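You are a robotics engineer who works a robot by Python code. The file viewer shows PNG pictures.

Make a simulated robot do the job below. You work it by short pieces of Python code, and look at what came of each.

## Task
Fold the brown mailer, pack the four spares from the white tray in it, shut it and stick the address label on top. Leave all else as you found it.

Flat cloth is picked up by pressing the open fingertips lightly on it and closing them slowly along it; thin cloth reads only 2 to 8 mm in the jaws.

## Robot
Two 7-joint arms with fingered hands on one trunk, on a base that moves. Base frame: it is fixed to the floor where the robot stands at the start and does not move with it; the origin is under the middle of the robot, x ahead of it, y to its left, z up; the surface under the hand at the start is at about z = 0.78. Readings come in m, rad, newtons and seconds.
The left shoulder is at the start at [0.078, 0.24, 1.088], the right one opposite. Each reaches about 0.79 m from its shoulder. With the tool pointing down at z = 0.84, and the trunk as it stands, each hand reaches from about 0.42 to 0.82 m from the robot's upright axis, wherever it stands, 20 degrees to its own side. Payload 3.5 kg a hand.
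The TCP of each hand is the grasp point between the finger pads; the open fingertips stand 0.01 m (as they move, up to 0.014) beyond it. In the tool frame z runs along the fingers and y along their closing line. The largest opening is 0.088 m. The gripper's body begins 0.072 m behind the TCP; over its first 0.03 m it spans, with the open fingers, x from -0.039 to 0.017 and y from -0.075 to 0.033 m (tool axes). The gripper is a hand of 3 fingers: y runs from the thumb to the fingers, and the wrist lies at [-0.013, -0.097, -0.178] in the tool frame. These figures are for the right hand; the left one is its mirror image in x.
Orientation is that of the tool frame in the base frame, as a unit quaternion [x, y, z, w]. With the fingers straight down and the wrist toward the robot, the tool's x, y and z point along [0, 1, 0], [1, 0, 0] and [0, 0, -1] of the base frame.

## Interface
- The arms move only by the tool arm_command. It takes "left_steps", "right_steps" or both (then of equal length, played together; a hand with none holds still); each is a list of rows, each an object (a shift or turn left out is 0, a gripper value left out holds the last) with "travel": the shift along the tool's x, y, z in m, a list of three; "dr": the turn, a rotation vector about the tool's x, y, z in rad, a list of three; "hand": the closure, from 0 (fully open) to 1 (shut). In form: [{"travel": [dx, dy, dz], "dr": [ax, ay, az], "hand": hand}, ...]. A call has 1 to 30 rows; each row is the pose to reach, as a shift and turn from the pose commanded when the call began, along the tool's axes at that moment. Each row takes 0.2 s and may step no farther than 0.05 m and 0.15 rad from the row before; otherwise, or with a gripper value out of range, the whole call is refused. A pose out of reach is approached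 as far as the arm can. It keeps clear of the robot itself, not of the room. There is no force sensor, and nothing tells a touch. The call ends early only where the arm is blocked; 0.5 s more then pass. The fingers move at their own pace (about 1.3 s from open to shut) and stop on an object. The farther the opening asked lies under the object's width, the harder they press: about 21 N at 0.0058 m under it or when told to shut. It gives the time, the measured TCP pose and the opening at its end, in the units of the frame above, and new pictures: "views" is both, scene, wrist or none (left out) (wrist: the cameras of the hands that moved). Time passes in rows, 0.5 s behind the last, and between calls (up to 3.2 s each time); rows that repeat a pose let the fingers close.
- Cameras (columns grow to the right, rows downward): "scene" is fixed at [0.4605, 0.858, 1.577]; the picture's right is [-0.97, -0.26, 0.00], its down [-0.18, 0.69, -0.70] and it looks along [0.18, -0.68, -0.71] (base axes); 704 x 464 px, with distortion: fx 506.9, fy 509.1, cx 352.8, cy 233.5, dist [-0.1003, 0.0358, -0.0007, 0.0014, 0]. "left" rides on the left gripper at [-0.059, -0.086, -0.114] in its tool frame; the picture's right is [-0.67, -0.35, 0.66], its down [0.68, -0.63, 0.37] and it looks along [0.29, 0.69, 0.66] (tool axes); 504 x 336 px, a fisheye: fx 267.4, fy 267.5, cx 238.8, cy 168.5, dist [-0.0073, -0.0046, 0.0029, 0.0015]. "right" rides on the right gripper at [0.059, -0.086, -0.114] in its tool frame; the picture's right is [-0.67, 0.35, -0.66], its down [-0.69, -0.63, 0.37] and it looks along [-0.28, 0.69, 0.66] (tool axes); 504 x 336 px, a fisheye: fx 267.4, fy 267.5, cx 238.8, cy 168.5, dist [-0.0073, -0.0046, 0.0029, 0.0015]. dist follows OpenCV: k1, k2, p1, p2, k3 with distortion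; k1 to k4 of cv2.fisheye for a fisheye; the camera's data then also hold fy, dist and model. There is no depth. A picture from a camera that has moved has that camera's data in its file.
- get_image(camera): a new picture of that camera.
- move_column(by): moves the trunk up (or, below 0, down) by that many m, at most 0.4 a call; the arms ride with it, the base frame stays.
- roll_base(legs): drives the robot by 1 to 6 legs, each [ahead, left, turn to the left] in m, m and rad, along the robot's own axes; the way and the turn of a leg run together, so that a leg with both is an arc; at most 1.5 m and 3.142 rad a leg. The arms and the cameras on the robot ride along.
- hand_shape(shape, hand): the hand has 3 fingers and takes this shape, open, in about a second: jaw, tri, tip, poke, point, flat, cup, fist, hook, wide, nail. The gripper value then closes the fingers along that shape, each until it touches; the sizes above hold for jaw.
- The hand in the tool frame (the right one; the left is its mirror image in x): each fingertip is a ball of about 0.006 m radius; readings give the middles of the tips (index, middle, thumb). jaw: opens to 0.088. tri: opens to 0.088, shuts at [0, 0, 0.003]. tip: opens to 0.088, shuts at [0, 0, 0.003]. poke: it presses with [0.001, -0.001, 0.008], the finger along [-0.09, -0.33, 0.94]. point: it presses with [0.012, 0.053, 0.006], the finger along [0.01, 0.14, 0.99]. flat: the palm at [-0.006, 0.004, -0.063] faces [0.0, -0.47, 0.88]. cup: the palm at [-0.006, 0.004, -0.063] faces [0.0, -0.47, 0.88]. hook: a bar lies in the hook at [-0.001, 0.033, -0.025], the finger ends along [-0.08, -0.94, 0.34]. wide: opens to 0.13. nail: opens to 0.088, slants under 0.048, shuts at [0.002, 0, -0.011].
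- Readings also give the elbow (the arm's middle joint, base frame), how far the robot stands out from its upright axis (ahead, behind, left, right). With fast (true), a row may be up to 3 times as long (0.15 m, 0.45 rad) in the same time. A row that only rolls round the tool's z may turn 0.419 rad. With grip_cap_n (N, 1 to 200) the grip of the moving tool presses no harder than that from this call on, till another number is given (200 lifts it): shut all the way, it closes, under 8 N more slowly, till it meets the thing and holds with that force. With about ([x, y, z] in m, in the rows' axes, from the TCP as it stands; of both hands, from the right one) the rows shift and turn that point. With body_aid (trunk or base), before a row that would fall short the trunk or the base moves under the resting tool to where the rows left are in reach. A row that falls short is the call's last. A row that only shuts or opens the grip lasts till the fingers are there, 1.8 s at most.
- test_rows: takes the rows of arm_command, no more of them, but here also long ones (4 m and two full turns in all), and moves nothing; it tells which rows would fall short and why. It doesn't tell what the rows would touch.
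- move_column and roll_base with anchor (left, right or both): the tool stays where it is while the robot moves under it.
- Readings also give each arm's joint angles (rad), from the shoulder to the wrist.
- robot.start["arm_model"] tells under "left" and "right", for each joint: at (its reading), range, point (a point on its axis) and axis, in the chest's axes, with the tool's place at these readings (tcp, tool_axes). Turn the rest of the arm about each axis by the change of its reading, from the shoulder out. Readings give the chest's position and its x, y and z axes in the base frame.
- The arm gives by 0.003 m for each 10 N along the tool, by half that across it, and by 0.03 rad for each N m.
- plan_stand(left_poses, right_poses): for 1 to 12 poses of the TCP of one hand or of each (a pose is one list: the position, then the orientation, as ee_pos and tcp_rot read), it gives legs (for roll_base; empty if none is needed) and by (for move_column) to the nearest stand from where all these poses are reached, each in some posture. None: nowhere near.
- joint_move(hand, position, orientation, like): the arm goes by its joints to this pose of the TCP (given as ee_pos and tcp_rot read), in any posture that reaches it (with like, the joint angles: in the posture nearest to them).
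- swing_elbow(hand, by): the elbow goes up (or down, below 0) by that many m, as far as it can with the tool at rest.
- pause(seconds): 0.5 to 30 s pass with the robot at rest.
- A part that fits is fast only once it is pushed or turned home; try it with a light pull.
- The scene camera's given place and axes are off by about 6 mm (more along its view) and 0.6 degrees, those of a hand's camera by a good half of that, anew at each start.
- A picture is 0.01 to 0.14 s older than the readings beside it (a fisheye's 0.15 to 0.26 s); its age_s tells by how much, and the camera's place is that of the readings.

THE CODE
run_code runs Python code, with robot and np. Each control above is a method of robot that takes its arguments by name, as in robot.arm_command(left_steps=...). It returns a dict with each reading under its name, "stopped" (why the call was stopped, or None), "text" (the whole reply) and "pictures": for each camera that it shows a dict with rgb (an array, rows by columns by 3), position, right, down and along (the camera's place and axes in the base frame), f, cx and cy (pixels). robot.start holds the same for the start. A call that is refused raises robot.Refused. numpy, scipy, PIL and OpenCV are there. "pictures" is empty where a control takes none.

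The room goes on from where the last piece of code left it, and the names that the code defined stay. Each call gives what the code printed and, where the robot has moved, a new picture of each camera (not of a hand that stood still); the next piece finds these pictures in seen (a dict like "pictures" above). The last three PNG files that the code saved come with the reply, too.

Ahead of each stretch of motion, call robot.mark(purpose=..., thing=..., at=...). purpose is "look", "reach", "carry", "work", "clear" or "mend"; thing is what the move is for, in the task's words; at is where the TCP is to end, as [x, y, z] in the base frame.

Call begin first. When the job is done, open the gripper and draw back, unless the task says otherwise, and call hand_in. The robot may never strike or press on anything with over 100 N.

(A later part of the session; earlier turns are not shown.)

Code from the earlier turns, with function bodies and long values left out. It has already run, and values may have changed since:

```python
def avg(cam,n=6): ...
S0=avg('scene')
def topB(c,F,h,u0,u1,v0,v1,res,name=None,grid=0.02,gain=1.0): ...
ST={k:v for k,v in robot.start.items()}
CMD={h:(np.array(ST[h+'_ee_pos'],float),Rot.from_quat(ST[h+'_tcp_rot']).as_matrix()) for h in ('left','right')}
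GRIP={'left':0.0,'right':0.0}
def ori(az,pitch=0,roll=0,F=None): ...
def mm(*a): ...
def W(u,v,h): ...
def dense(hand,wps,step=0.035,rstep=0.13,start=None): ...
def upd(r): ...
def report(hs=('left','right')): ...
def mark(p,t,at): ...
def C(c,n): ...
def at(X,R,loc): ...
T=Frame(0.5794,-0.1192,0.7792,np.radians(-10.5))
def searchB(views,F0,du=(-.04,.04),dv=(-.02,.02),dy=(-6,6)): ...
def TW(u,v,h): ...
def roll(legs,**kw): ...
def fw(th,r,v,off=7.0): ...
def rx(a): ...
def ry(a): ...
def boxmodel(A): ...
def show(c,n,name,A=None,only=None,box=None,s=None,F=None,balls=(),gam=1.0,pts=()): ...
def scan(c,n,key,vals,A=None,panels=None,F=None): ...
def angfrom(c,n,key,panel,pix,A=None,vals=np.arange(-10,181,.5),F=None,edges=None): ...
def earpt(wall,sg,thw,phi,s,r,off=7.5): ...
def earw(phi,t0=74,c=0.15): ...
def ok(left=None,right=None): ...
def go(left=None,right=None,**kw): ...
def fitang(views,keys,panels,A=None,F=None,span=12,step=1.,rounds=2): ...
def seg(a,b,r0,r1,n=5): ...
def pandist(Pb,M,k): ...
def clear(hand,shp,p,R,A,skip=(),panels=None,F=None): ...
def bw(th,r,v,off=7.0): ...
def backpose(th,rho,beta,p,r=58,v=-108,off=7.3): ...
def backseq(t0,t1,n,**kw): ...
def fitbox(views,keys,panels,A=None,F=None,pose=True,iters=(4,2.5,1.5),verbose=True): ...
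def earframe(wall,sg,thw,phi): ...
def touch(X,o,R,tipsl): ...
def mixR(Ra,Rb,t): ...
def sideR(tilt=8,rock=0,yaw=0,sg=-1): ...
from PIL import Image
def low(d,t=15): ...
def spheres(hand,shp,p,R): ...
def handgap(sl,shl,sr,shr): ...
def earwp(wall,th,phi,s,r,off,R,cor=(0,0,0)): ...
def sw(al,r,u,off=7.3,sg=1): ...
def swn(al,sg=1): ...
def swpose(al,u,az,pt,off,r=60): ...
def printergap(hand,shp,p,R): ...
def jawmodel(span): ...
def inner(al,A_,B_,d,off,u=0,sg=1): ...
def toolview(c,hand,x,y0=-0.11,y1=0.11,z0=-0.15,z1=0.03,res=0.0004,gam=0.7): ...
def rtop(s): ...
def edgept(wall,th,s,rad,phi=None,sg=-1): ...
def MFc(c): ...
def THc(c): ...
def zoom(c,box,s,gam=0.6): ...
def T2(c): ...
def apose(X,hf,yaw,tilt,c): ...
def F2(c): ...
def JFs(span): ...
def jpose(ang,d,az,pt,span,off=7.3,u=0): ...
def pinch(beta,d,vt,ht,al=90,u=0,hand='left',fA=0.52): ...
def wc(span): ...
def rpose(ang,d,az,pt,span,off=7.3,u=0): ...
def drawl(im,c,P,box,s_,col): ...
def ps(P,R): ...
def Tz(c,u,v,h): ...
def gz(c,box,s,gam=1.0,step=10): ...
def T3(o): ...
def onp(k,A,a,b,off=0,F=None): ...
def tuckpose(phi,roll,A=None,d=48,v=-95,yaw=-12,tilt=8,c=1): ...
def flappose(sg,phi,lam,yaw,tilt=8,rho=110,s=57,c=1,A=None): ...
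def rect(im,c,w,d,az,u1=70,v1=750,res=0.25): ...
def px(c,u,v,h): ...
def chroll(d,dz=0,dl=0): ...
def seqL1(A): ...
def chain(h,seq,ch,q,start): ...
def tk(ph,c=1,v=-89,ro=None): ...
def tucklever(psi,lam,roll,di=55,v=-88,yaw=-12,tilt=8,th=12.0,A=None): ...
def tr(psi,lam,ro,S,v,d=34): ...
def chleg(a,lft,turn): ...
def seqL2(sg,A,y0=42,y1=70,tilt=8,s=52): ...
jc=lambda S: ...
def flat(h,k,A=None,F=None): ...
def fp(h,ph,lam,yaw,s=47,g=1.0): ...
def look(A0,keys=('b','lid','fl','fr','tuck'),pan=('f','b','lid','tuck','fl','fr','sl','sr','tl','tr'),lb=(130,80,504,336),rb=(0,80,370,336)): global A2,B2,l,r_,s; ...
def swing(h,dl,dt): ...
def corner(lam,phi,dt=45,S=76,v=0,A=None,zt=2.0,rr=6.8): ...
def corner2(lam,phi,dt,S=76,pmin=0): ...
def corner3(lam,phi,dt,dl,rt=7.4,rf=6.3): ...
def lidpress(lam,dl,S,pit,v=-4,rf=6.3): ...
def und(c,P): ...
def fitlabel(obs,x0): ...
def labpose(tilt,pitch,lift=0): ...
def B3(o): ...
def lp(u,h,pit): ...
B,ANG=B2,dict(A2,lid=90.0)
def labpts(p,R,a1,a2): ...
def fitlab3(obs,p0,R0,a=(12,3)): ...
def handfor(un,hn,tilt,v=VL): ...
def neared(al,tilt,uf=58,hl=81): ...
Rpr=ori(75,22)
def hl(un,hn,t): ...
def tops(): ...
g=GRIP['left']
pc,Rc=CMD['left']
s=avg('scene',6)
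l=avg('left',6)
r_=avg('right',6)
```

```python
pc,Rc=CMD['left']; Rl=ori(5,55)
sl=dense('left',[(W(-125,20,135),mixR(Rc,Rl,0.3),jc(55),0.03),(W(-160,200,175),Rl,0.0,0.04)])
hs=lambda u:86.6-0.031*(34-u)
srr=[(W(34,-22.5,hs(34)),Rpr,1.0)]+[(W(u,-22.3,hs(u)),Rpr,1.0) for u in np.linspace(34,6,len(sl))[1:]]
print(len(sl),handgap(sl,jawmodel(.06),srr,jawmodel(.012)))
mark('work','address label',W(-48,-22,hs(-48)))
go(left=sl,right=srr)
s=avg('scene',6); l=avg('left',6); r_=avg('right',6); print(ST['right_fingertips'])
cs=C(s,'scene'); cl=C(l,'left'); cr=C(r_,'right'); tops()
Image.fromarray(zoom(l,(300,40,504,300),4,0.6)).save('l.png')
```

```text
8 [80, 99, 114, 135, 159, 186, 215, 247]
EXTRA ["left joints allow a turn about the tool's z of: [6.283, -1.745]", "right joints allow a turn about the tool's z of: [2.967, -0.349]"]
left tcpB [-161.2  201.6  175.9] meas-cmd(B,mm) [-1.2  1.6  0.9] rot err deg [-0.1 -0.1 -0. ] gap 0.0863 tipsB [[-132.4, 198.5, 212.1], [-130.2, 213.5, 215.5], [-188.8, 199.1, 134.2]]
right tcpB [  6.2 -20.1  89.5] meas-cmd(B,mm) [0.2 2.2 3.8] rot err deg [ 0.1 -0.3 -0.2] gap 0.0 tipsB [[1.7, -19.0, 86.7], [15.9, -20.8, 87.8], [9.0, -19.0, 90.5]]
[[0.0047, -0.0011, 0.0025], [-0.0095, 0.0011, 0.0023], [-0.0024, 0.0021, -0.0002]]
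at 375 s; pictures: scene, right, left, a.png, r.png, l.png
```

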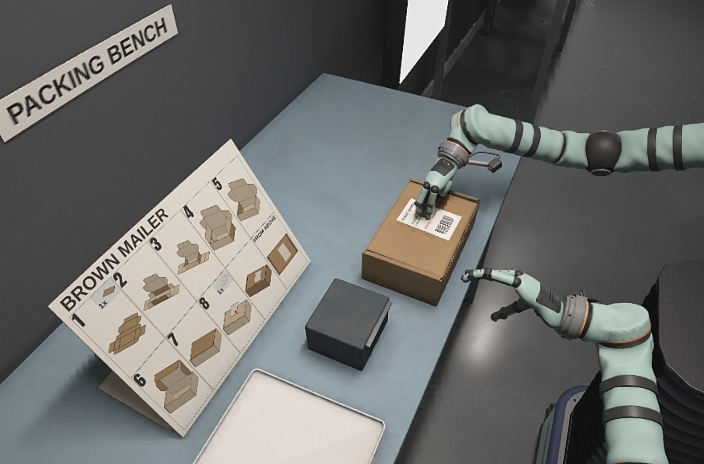

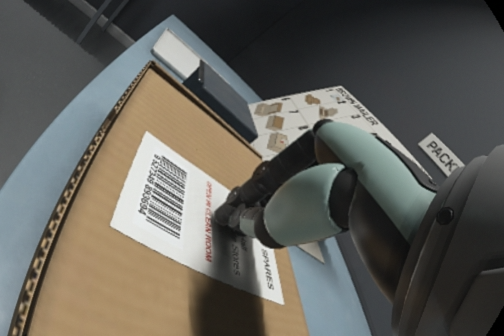

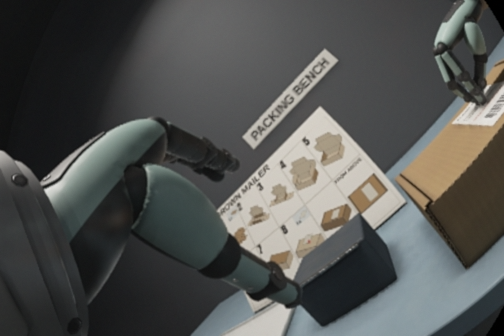

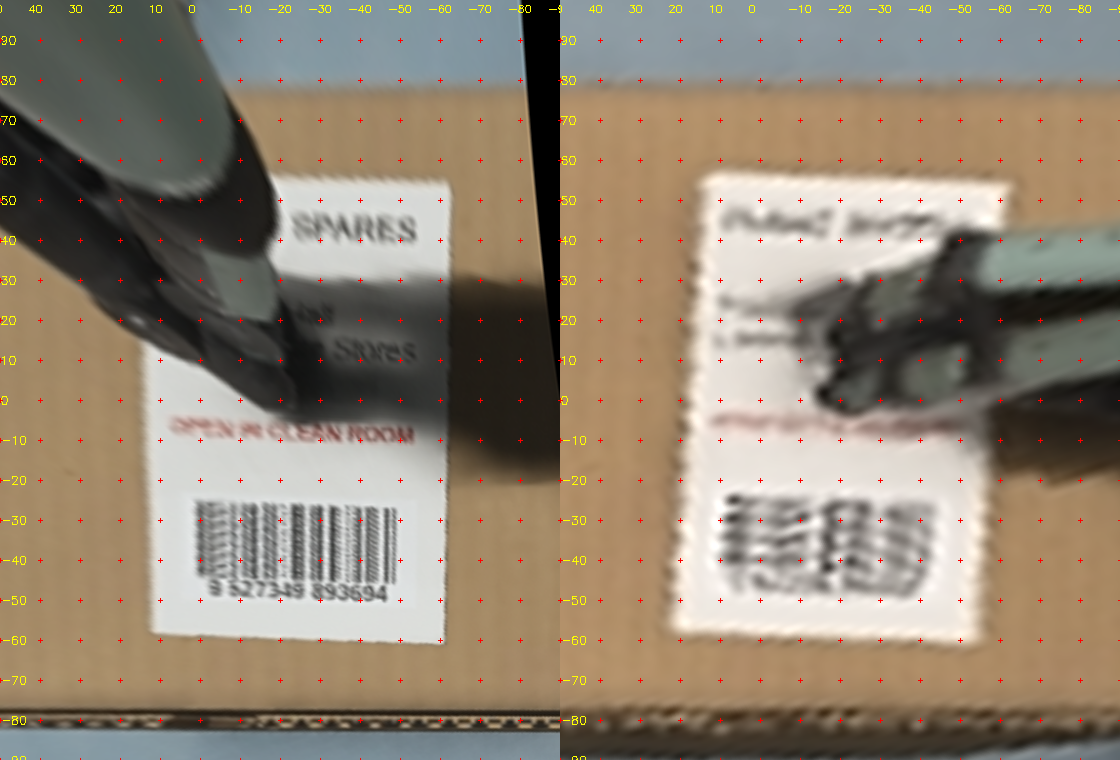

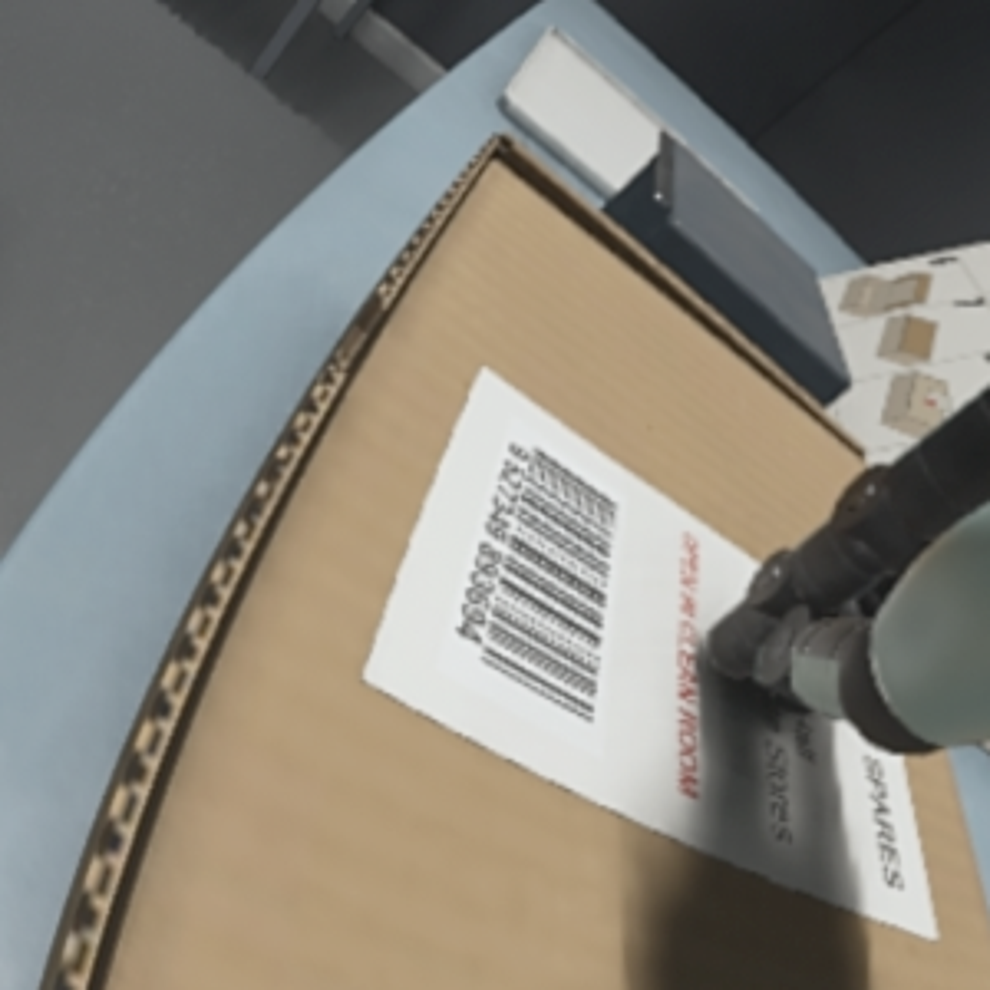

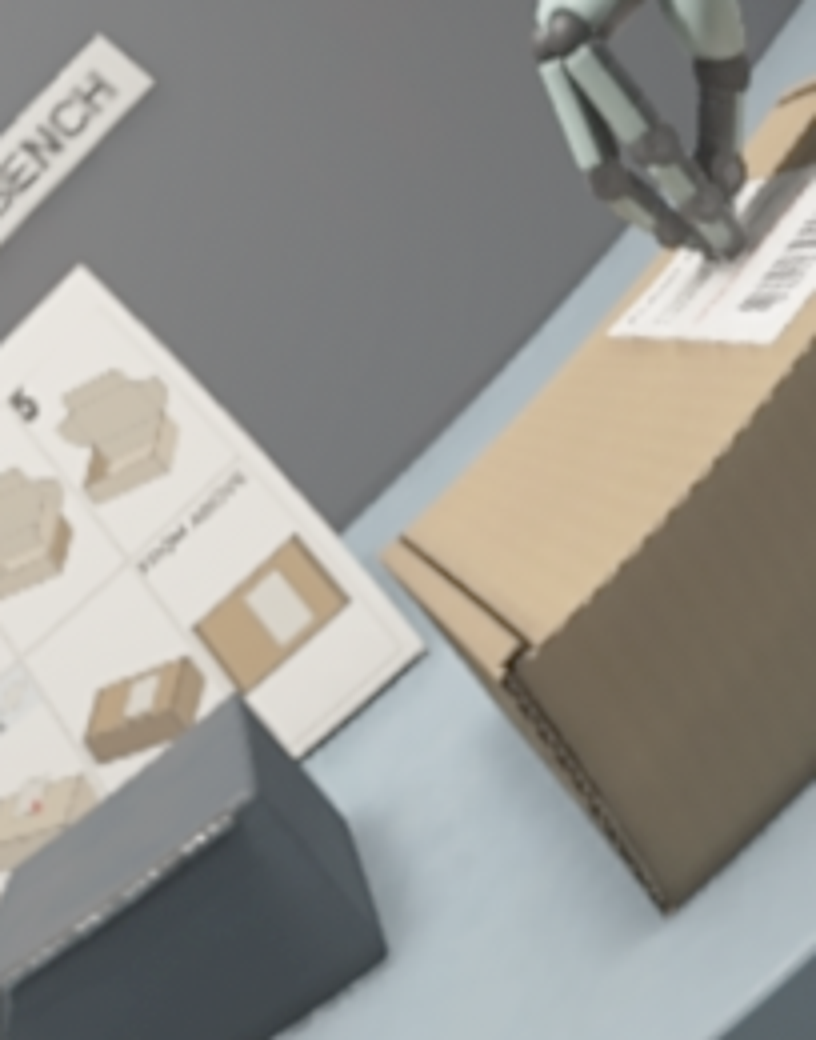

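```python
hs=lambda u:85.5-0.028*(6-u)
srr=[(W(u,-23,hs(u)-0.3),Rpr,1.0) for u in np.linspace(6,-46,9)[1:]]; srr+=[srr[-1]]
go(right=srr)
pc,Rc=CMD['right']; Rr=ori(35,35)
sq=dense('right',[(pc+mm(0,0,10),Rc,1.0),(pc+B.R@mm(-4,-10,40),mixR(Rc,Rr,0.15),0.85,0.03),(W(-130,-200,190),Rr,0.3,0.04)])
mark('clear','mailer',sq[-1][0])
go(right=sq)
s=avg('scene',10); l=avg('left',8); r_=avg('right',8)
cs=C(s,'scene'); cl=C(l,'left'); cr=C(r_,'right')
B2,A2=fitbox([('scene',s),('right',r_),('left',l)],['lid','f'],['f','b','lid','sl','sr','tl','tr'],iters=(2.5,1.5,1.0)); print((T.l(B2.o)*1000).round(1))
Image.fromarray(zoom(s,(345,165,495,315),6.5,0.8)).save('s.png')
Image.fromarray(zoom(l,(340,40,504,290),4,0.6)).save('l.png')
Image.fromarray(zoom(r_,(0,0,300,336),3,0.7)).save('r.png')
```

```text
EXTRA ["right joints allow a turn about the tool's z of: [2.618, -1.222]"]
right tcpB [-46.2 -22.8  88. ] meas-cmd(B,mm) [-0.2  0.2  4.3] rot err deg [ 0.1 -0.5 -0.2] gap 0.0 tipsB [[-50.8, -21.6, 85.2], [-36.5, -23.5, 86.4], [-43.4, -21.6, 89.0]]
EXTRA ["right joints allow a turn about the tool's z of: [1.745, -4.712]"]
right tcpB [-133.7 -199.2  189.5] meas-cmd(B,mm) [-3.7  0.8 -0.5] rot err deg [-0.1 -0.5  0.2] gap 0.0609 tipsB [[-111.2, -177.4, 207.4], [-103.4, -189.1, 206.9], [-155.4, -214.5, 166.6]]
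fitbox shift [ 1.3 -1.1] yaw -10.97 {'lid': 90.8, 'f': 88.7} 0.205
[-103.6  216.7    0. ]
at 380 s; pictures: scene, right, s.png, l.png, r.png
```

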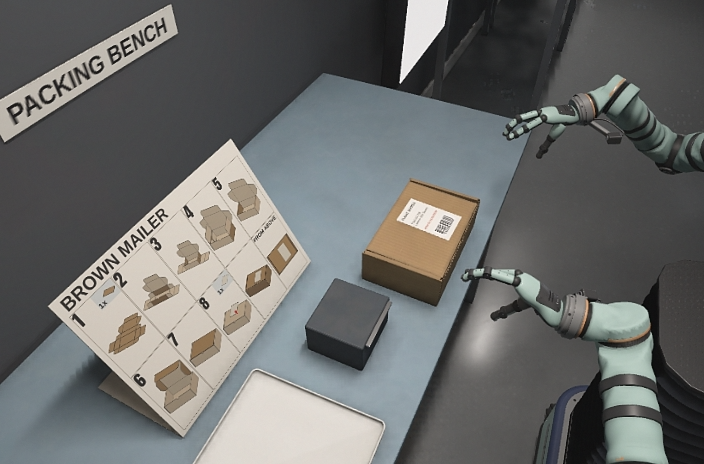

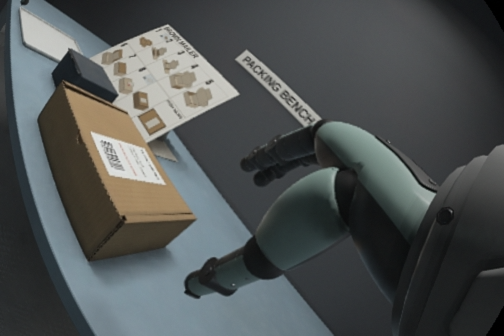

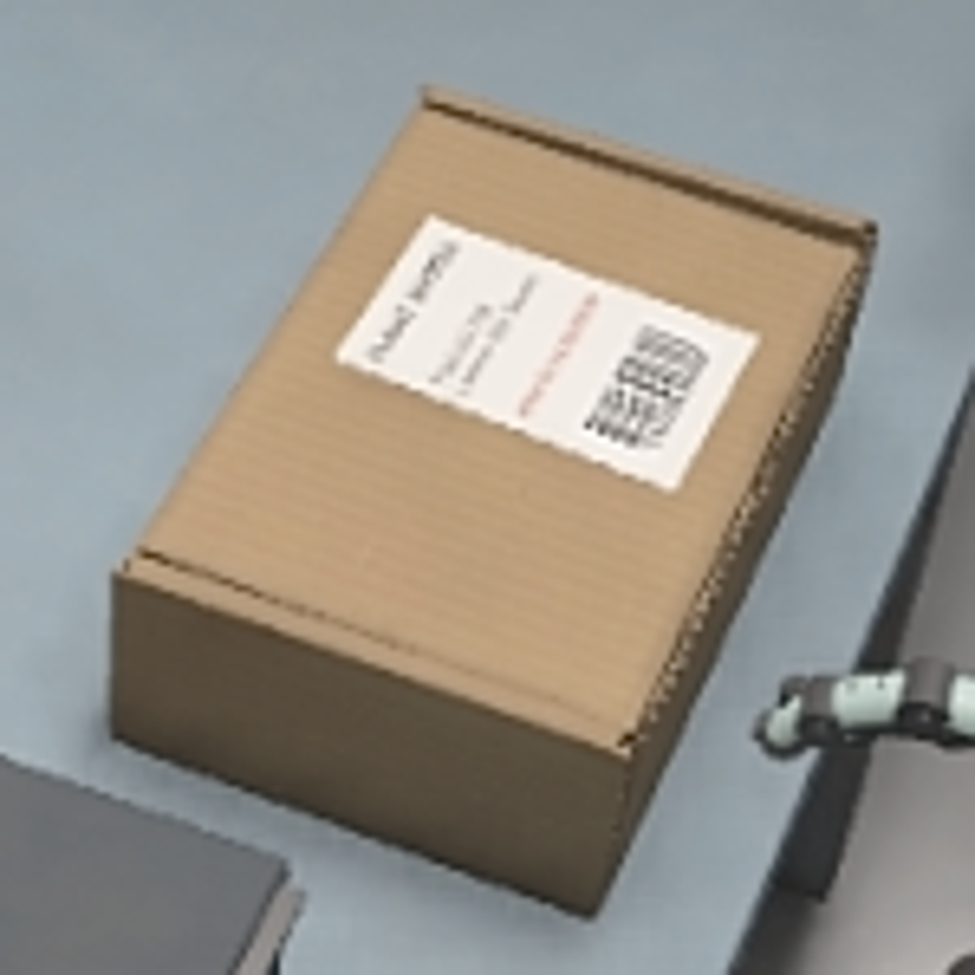

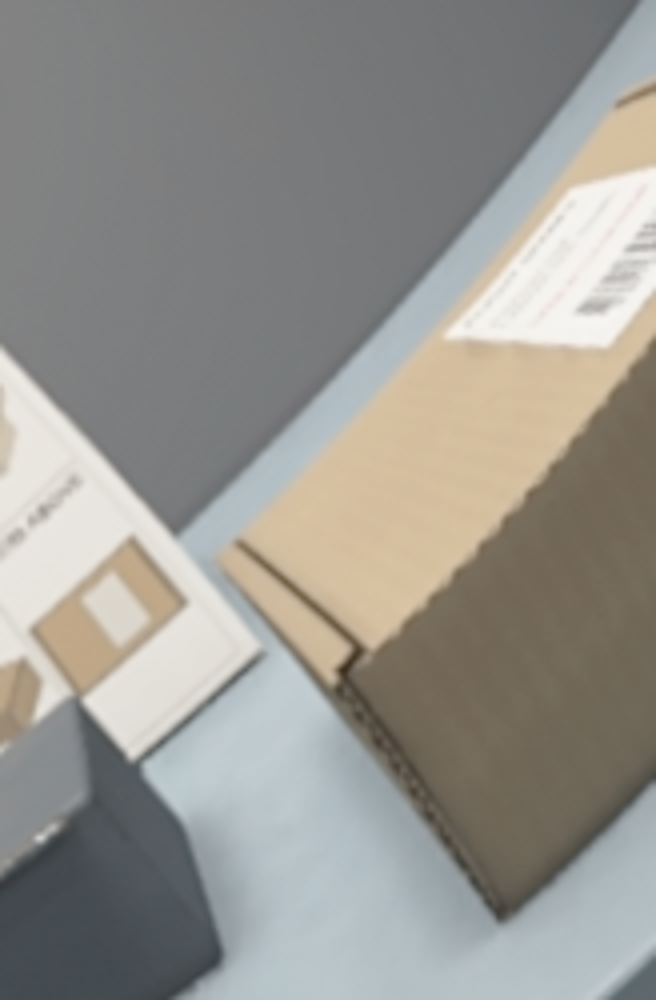

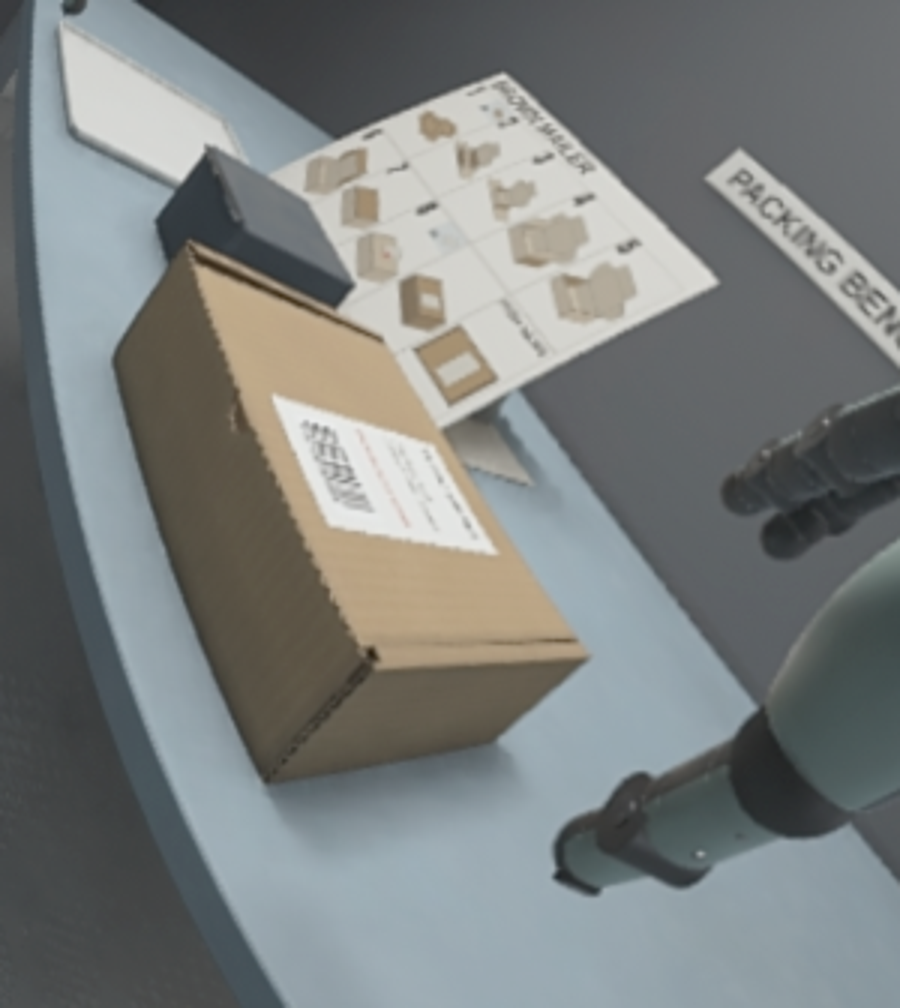

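```python
s1=s
r=robot.pause(seconds=4); upd(r); print(ST['left_finger_gap'],ST['right_finger_gap'],ST['right_fingertips'])
s=avg('scene',10); l=avg('left',8); r_=avg('right',8); cs=C(s,'scene')
B3_,A3=fitbox([('scene',s),('right',r_),('left',l)],['lid','f'],['f','b','lid','sl','sr','tl','tr'],A=A2,F=B2,iters=(1.5,1.0))
d=np.abs(s['rgb'].astype(int)-s1['rgb'].astype(int)).max(2); print('change over the box',d[175:305,358:485].max(),np.percentile(d[175:305,358:485],99))
S0i=np.asarray(S0['rgb']).astype(np.uint8)
Image.fromarray(np.vstack([S0i,s['rgb']])).resize((1056,1392),Image.BICUBIC).save('a.png')
topB(cs,B3_,0.079,-0.1,0.1,-0.14,0.14,0.0003,'b.png',grid=0.02)
```

```text
0.0863 0.0886 [[0.0056, 0.0494, 0.002], [-0.0081, 0.0509, 0.002], [0.0015, -0.0515, 0.0008]]
fitbox shift [-0.   0.4] yaw -10.9 {'lid': 90.9, 'f': 88.5} 0.207
change over the box 61 3.0
at 384 s; pictures: scene, a.png, b.png
```

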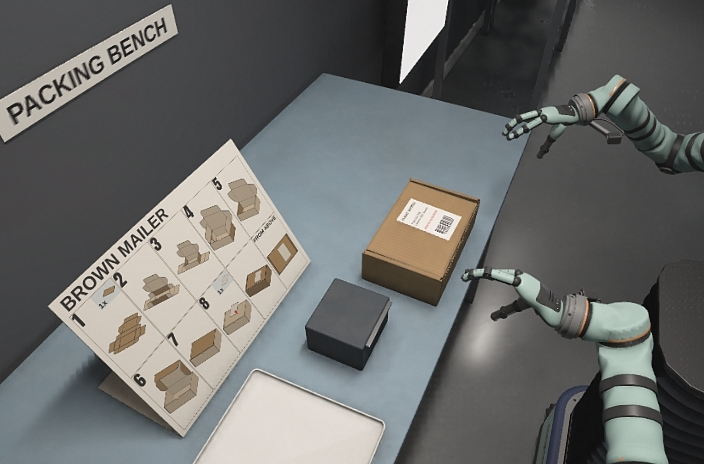

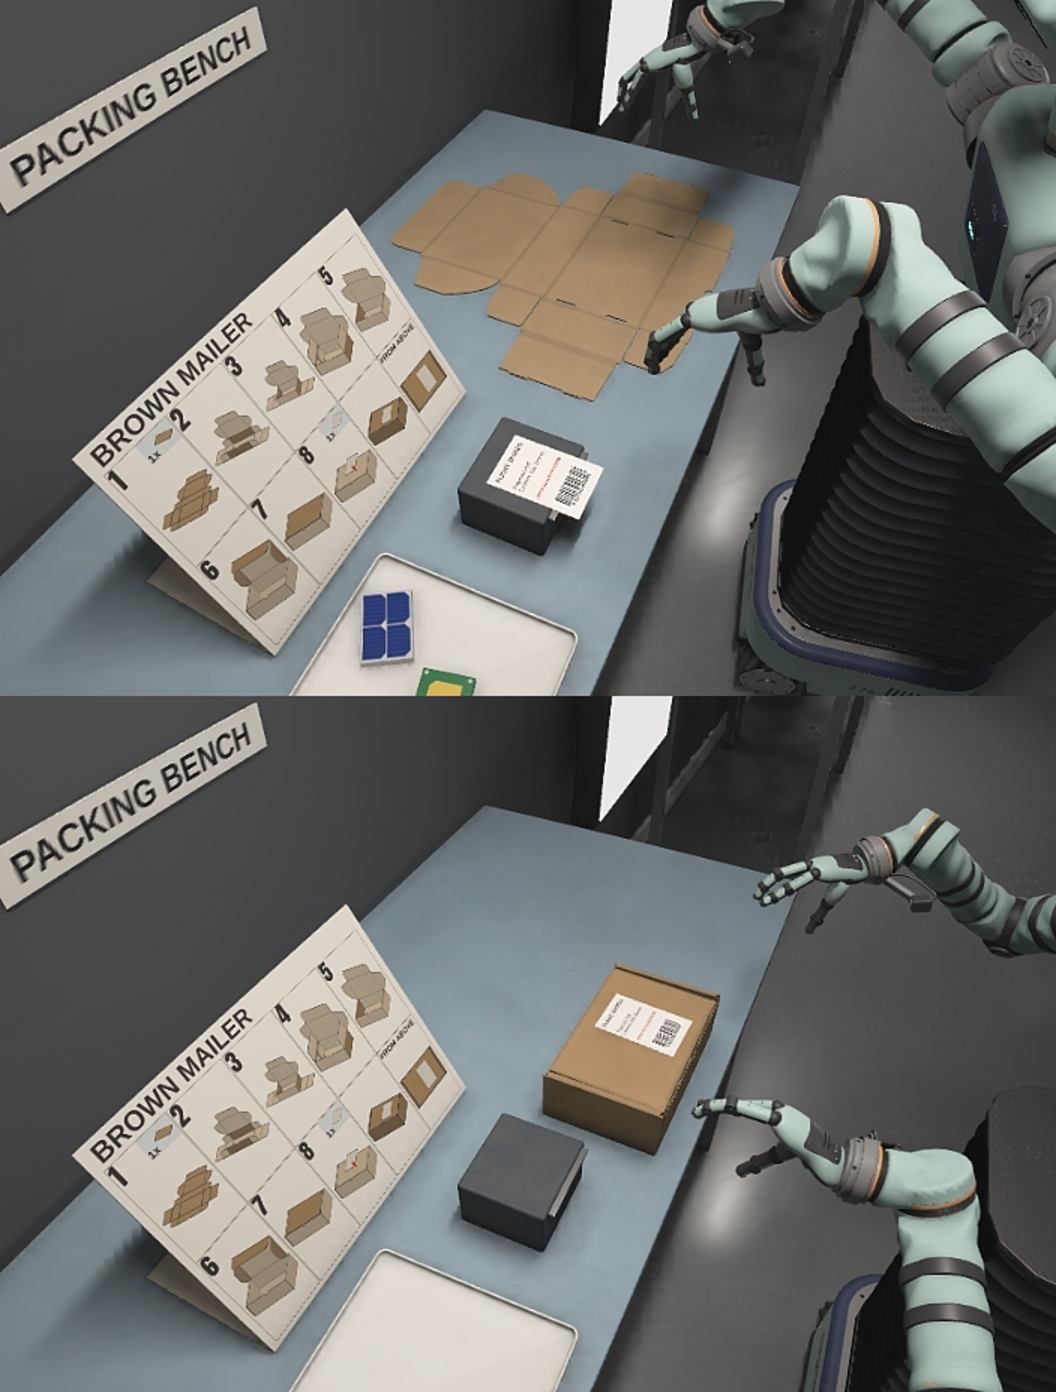

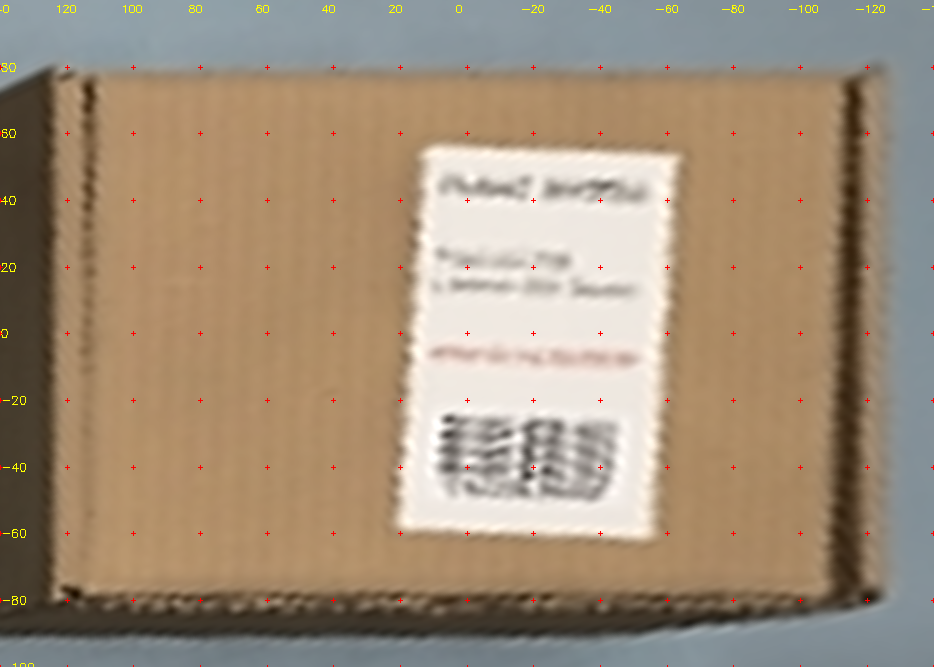

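Request:
hand_in()

```text
Handed in.
```

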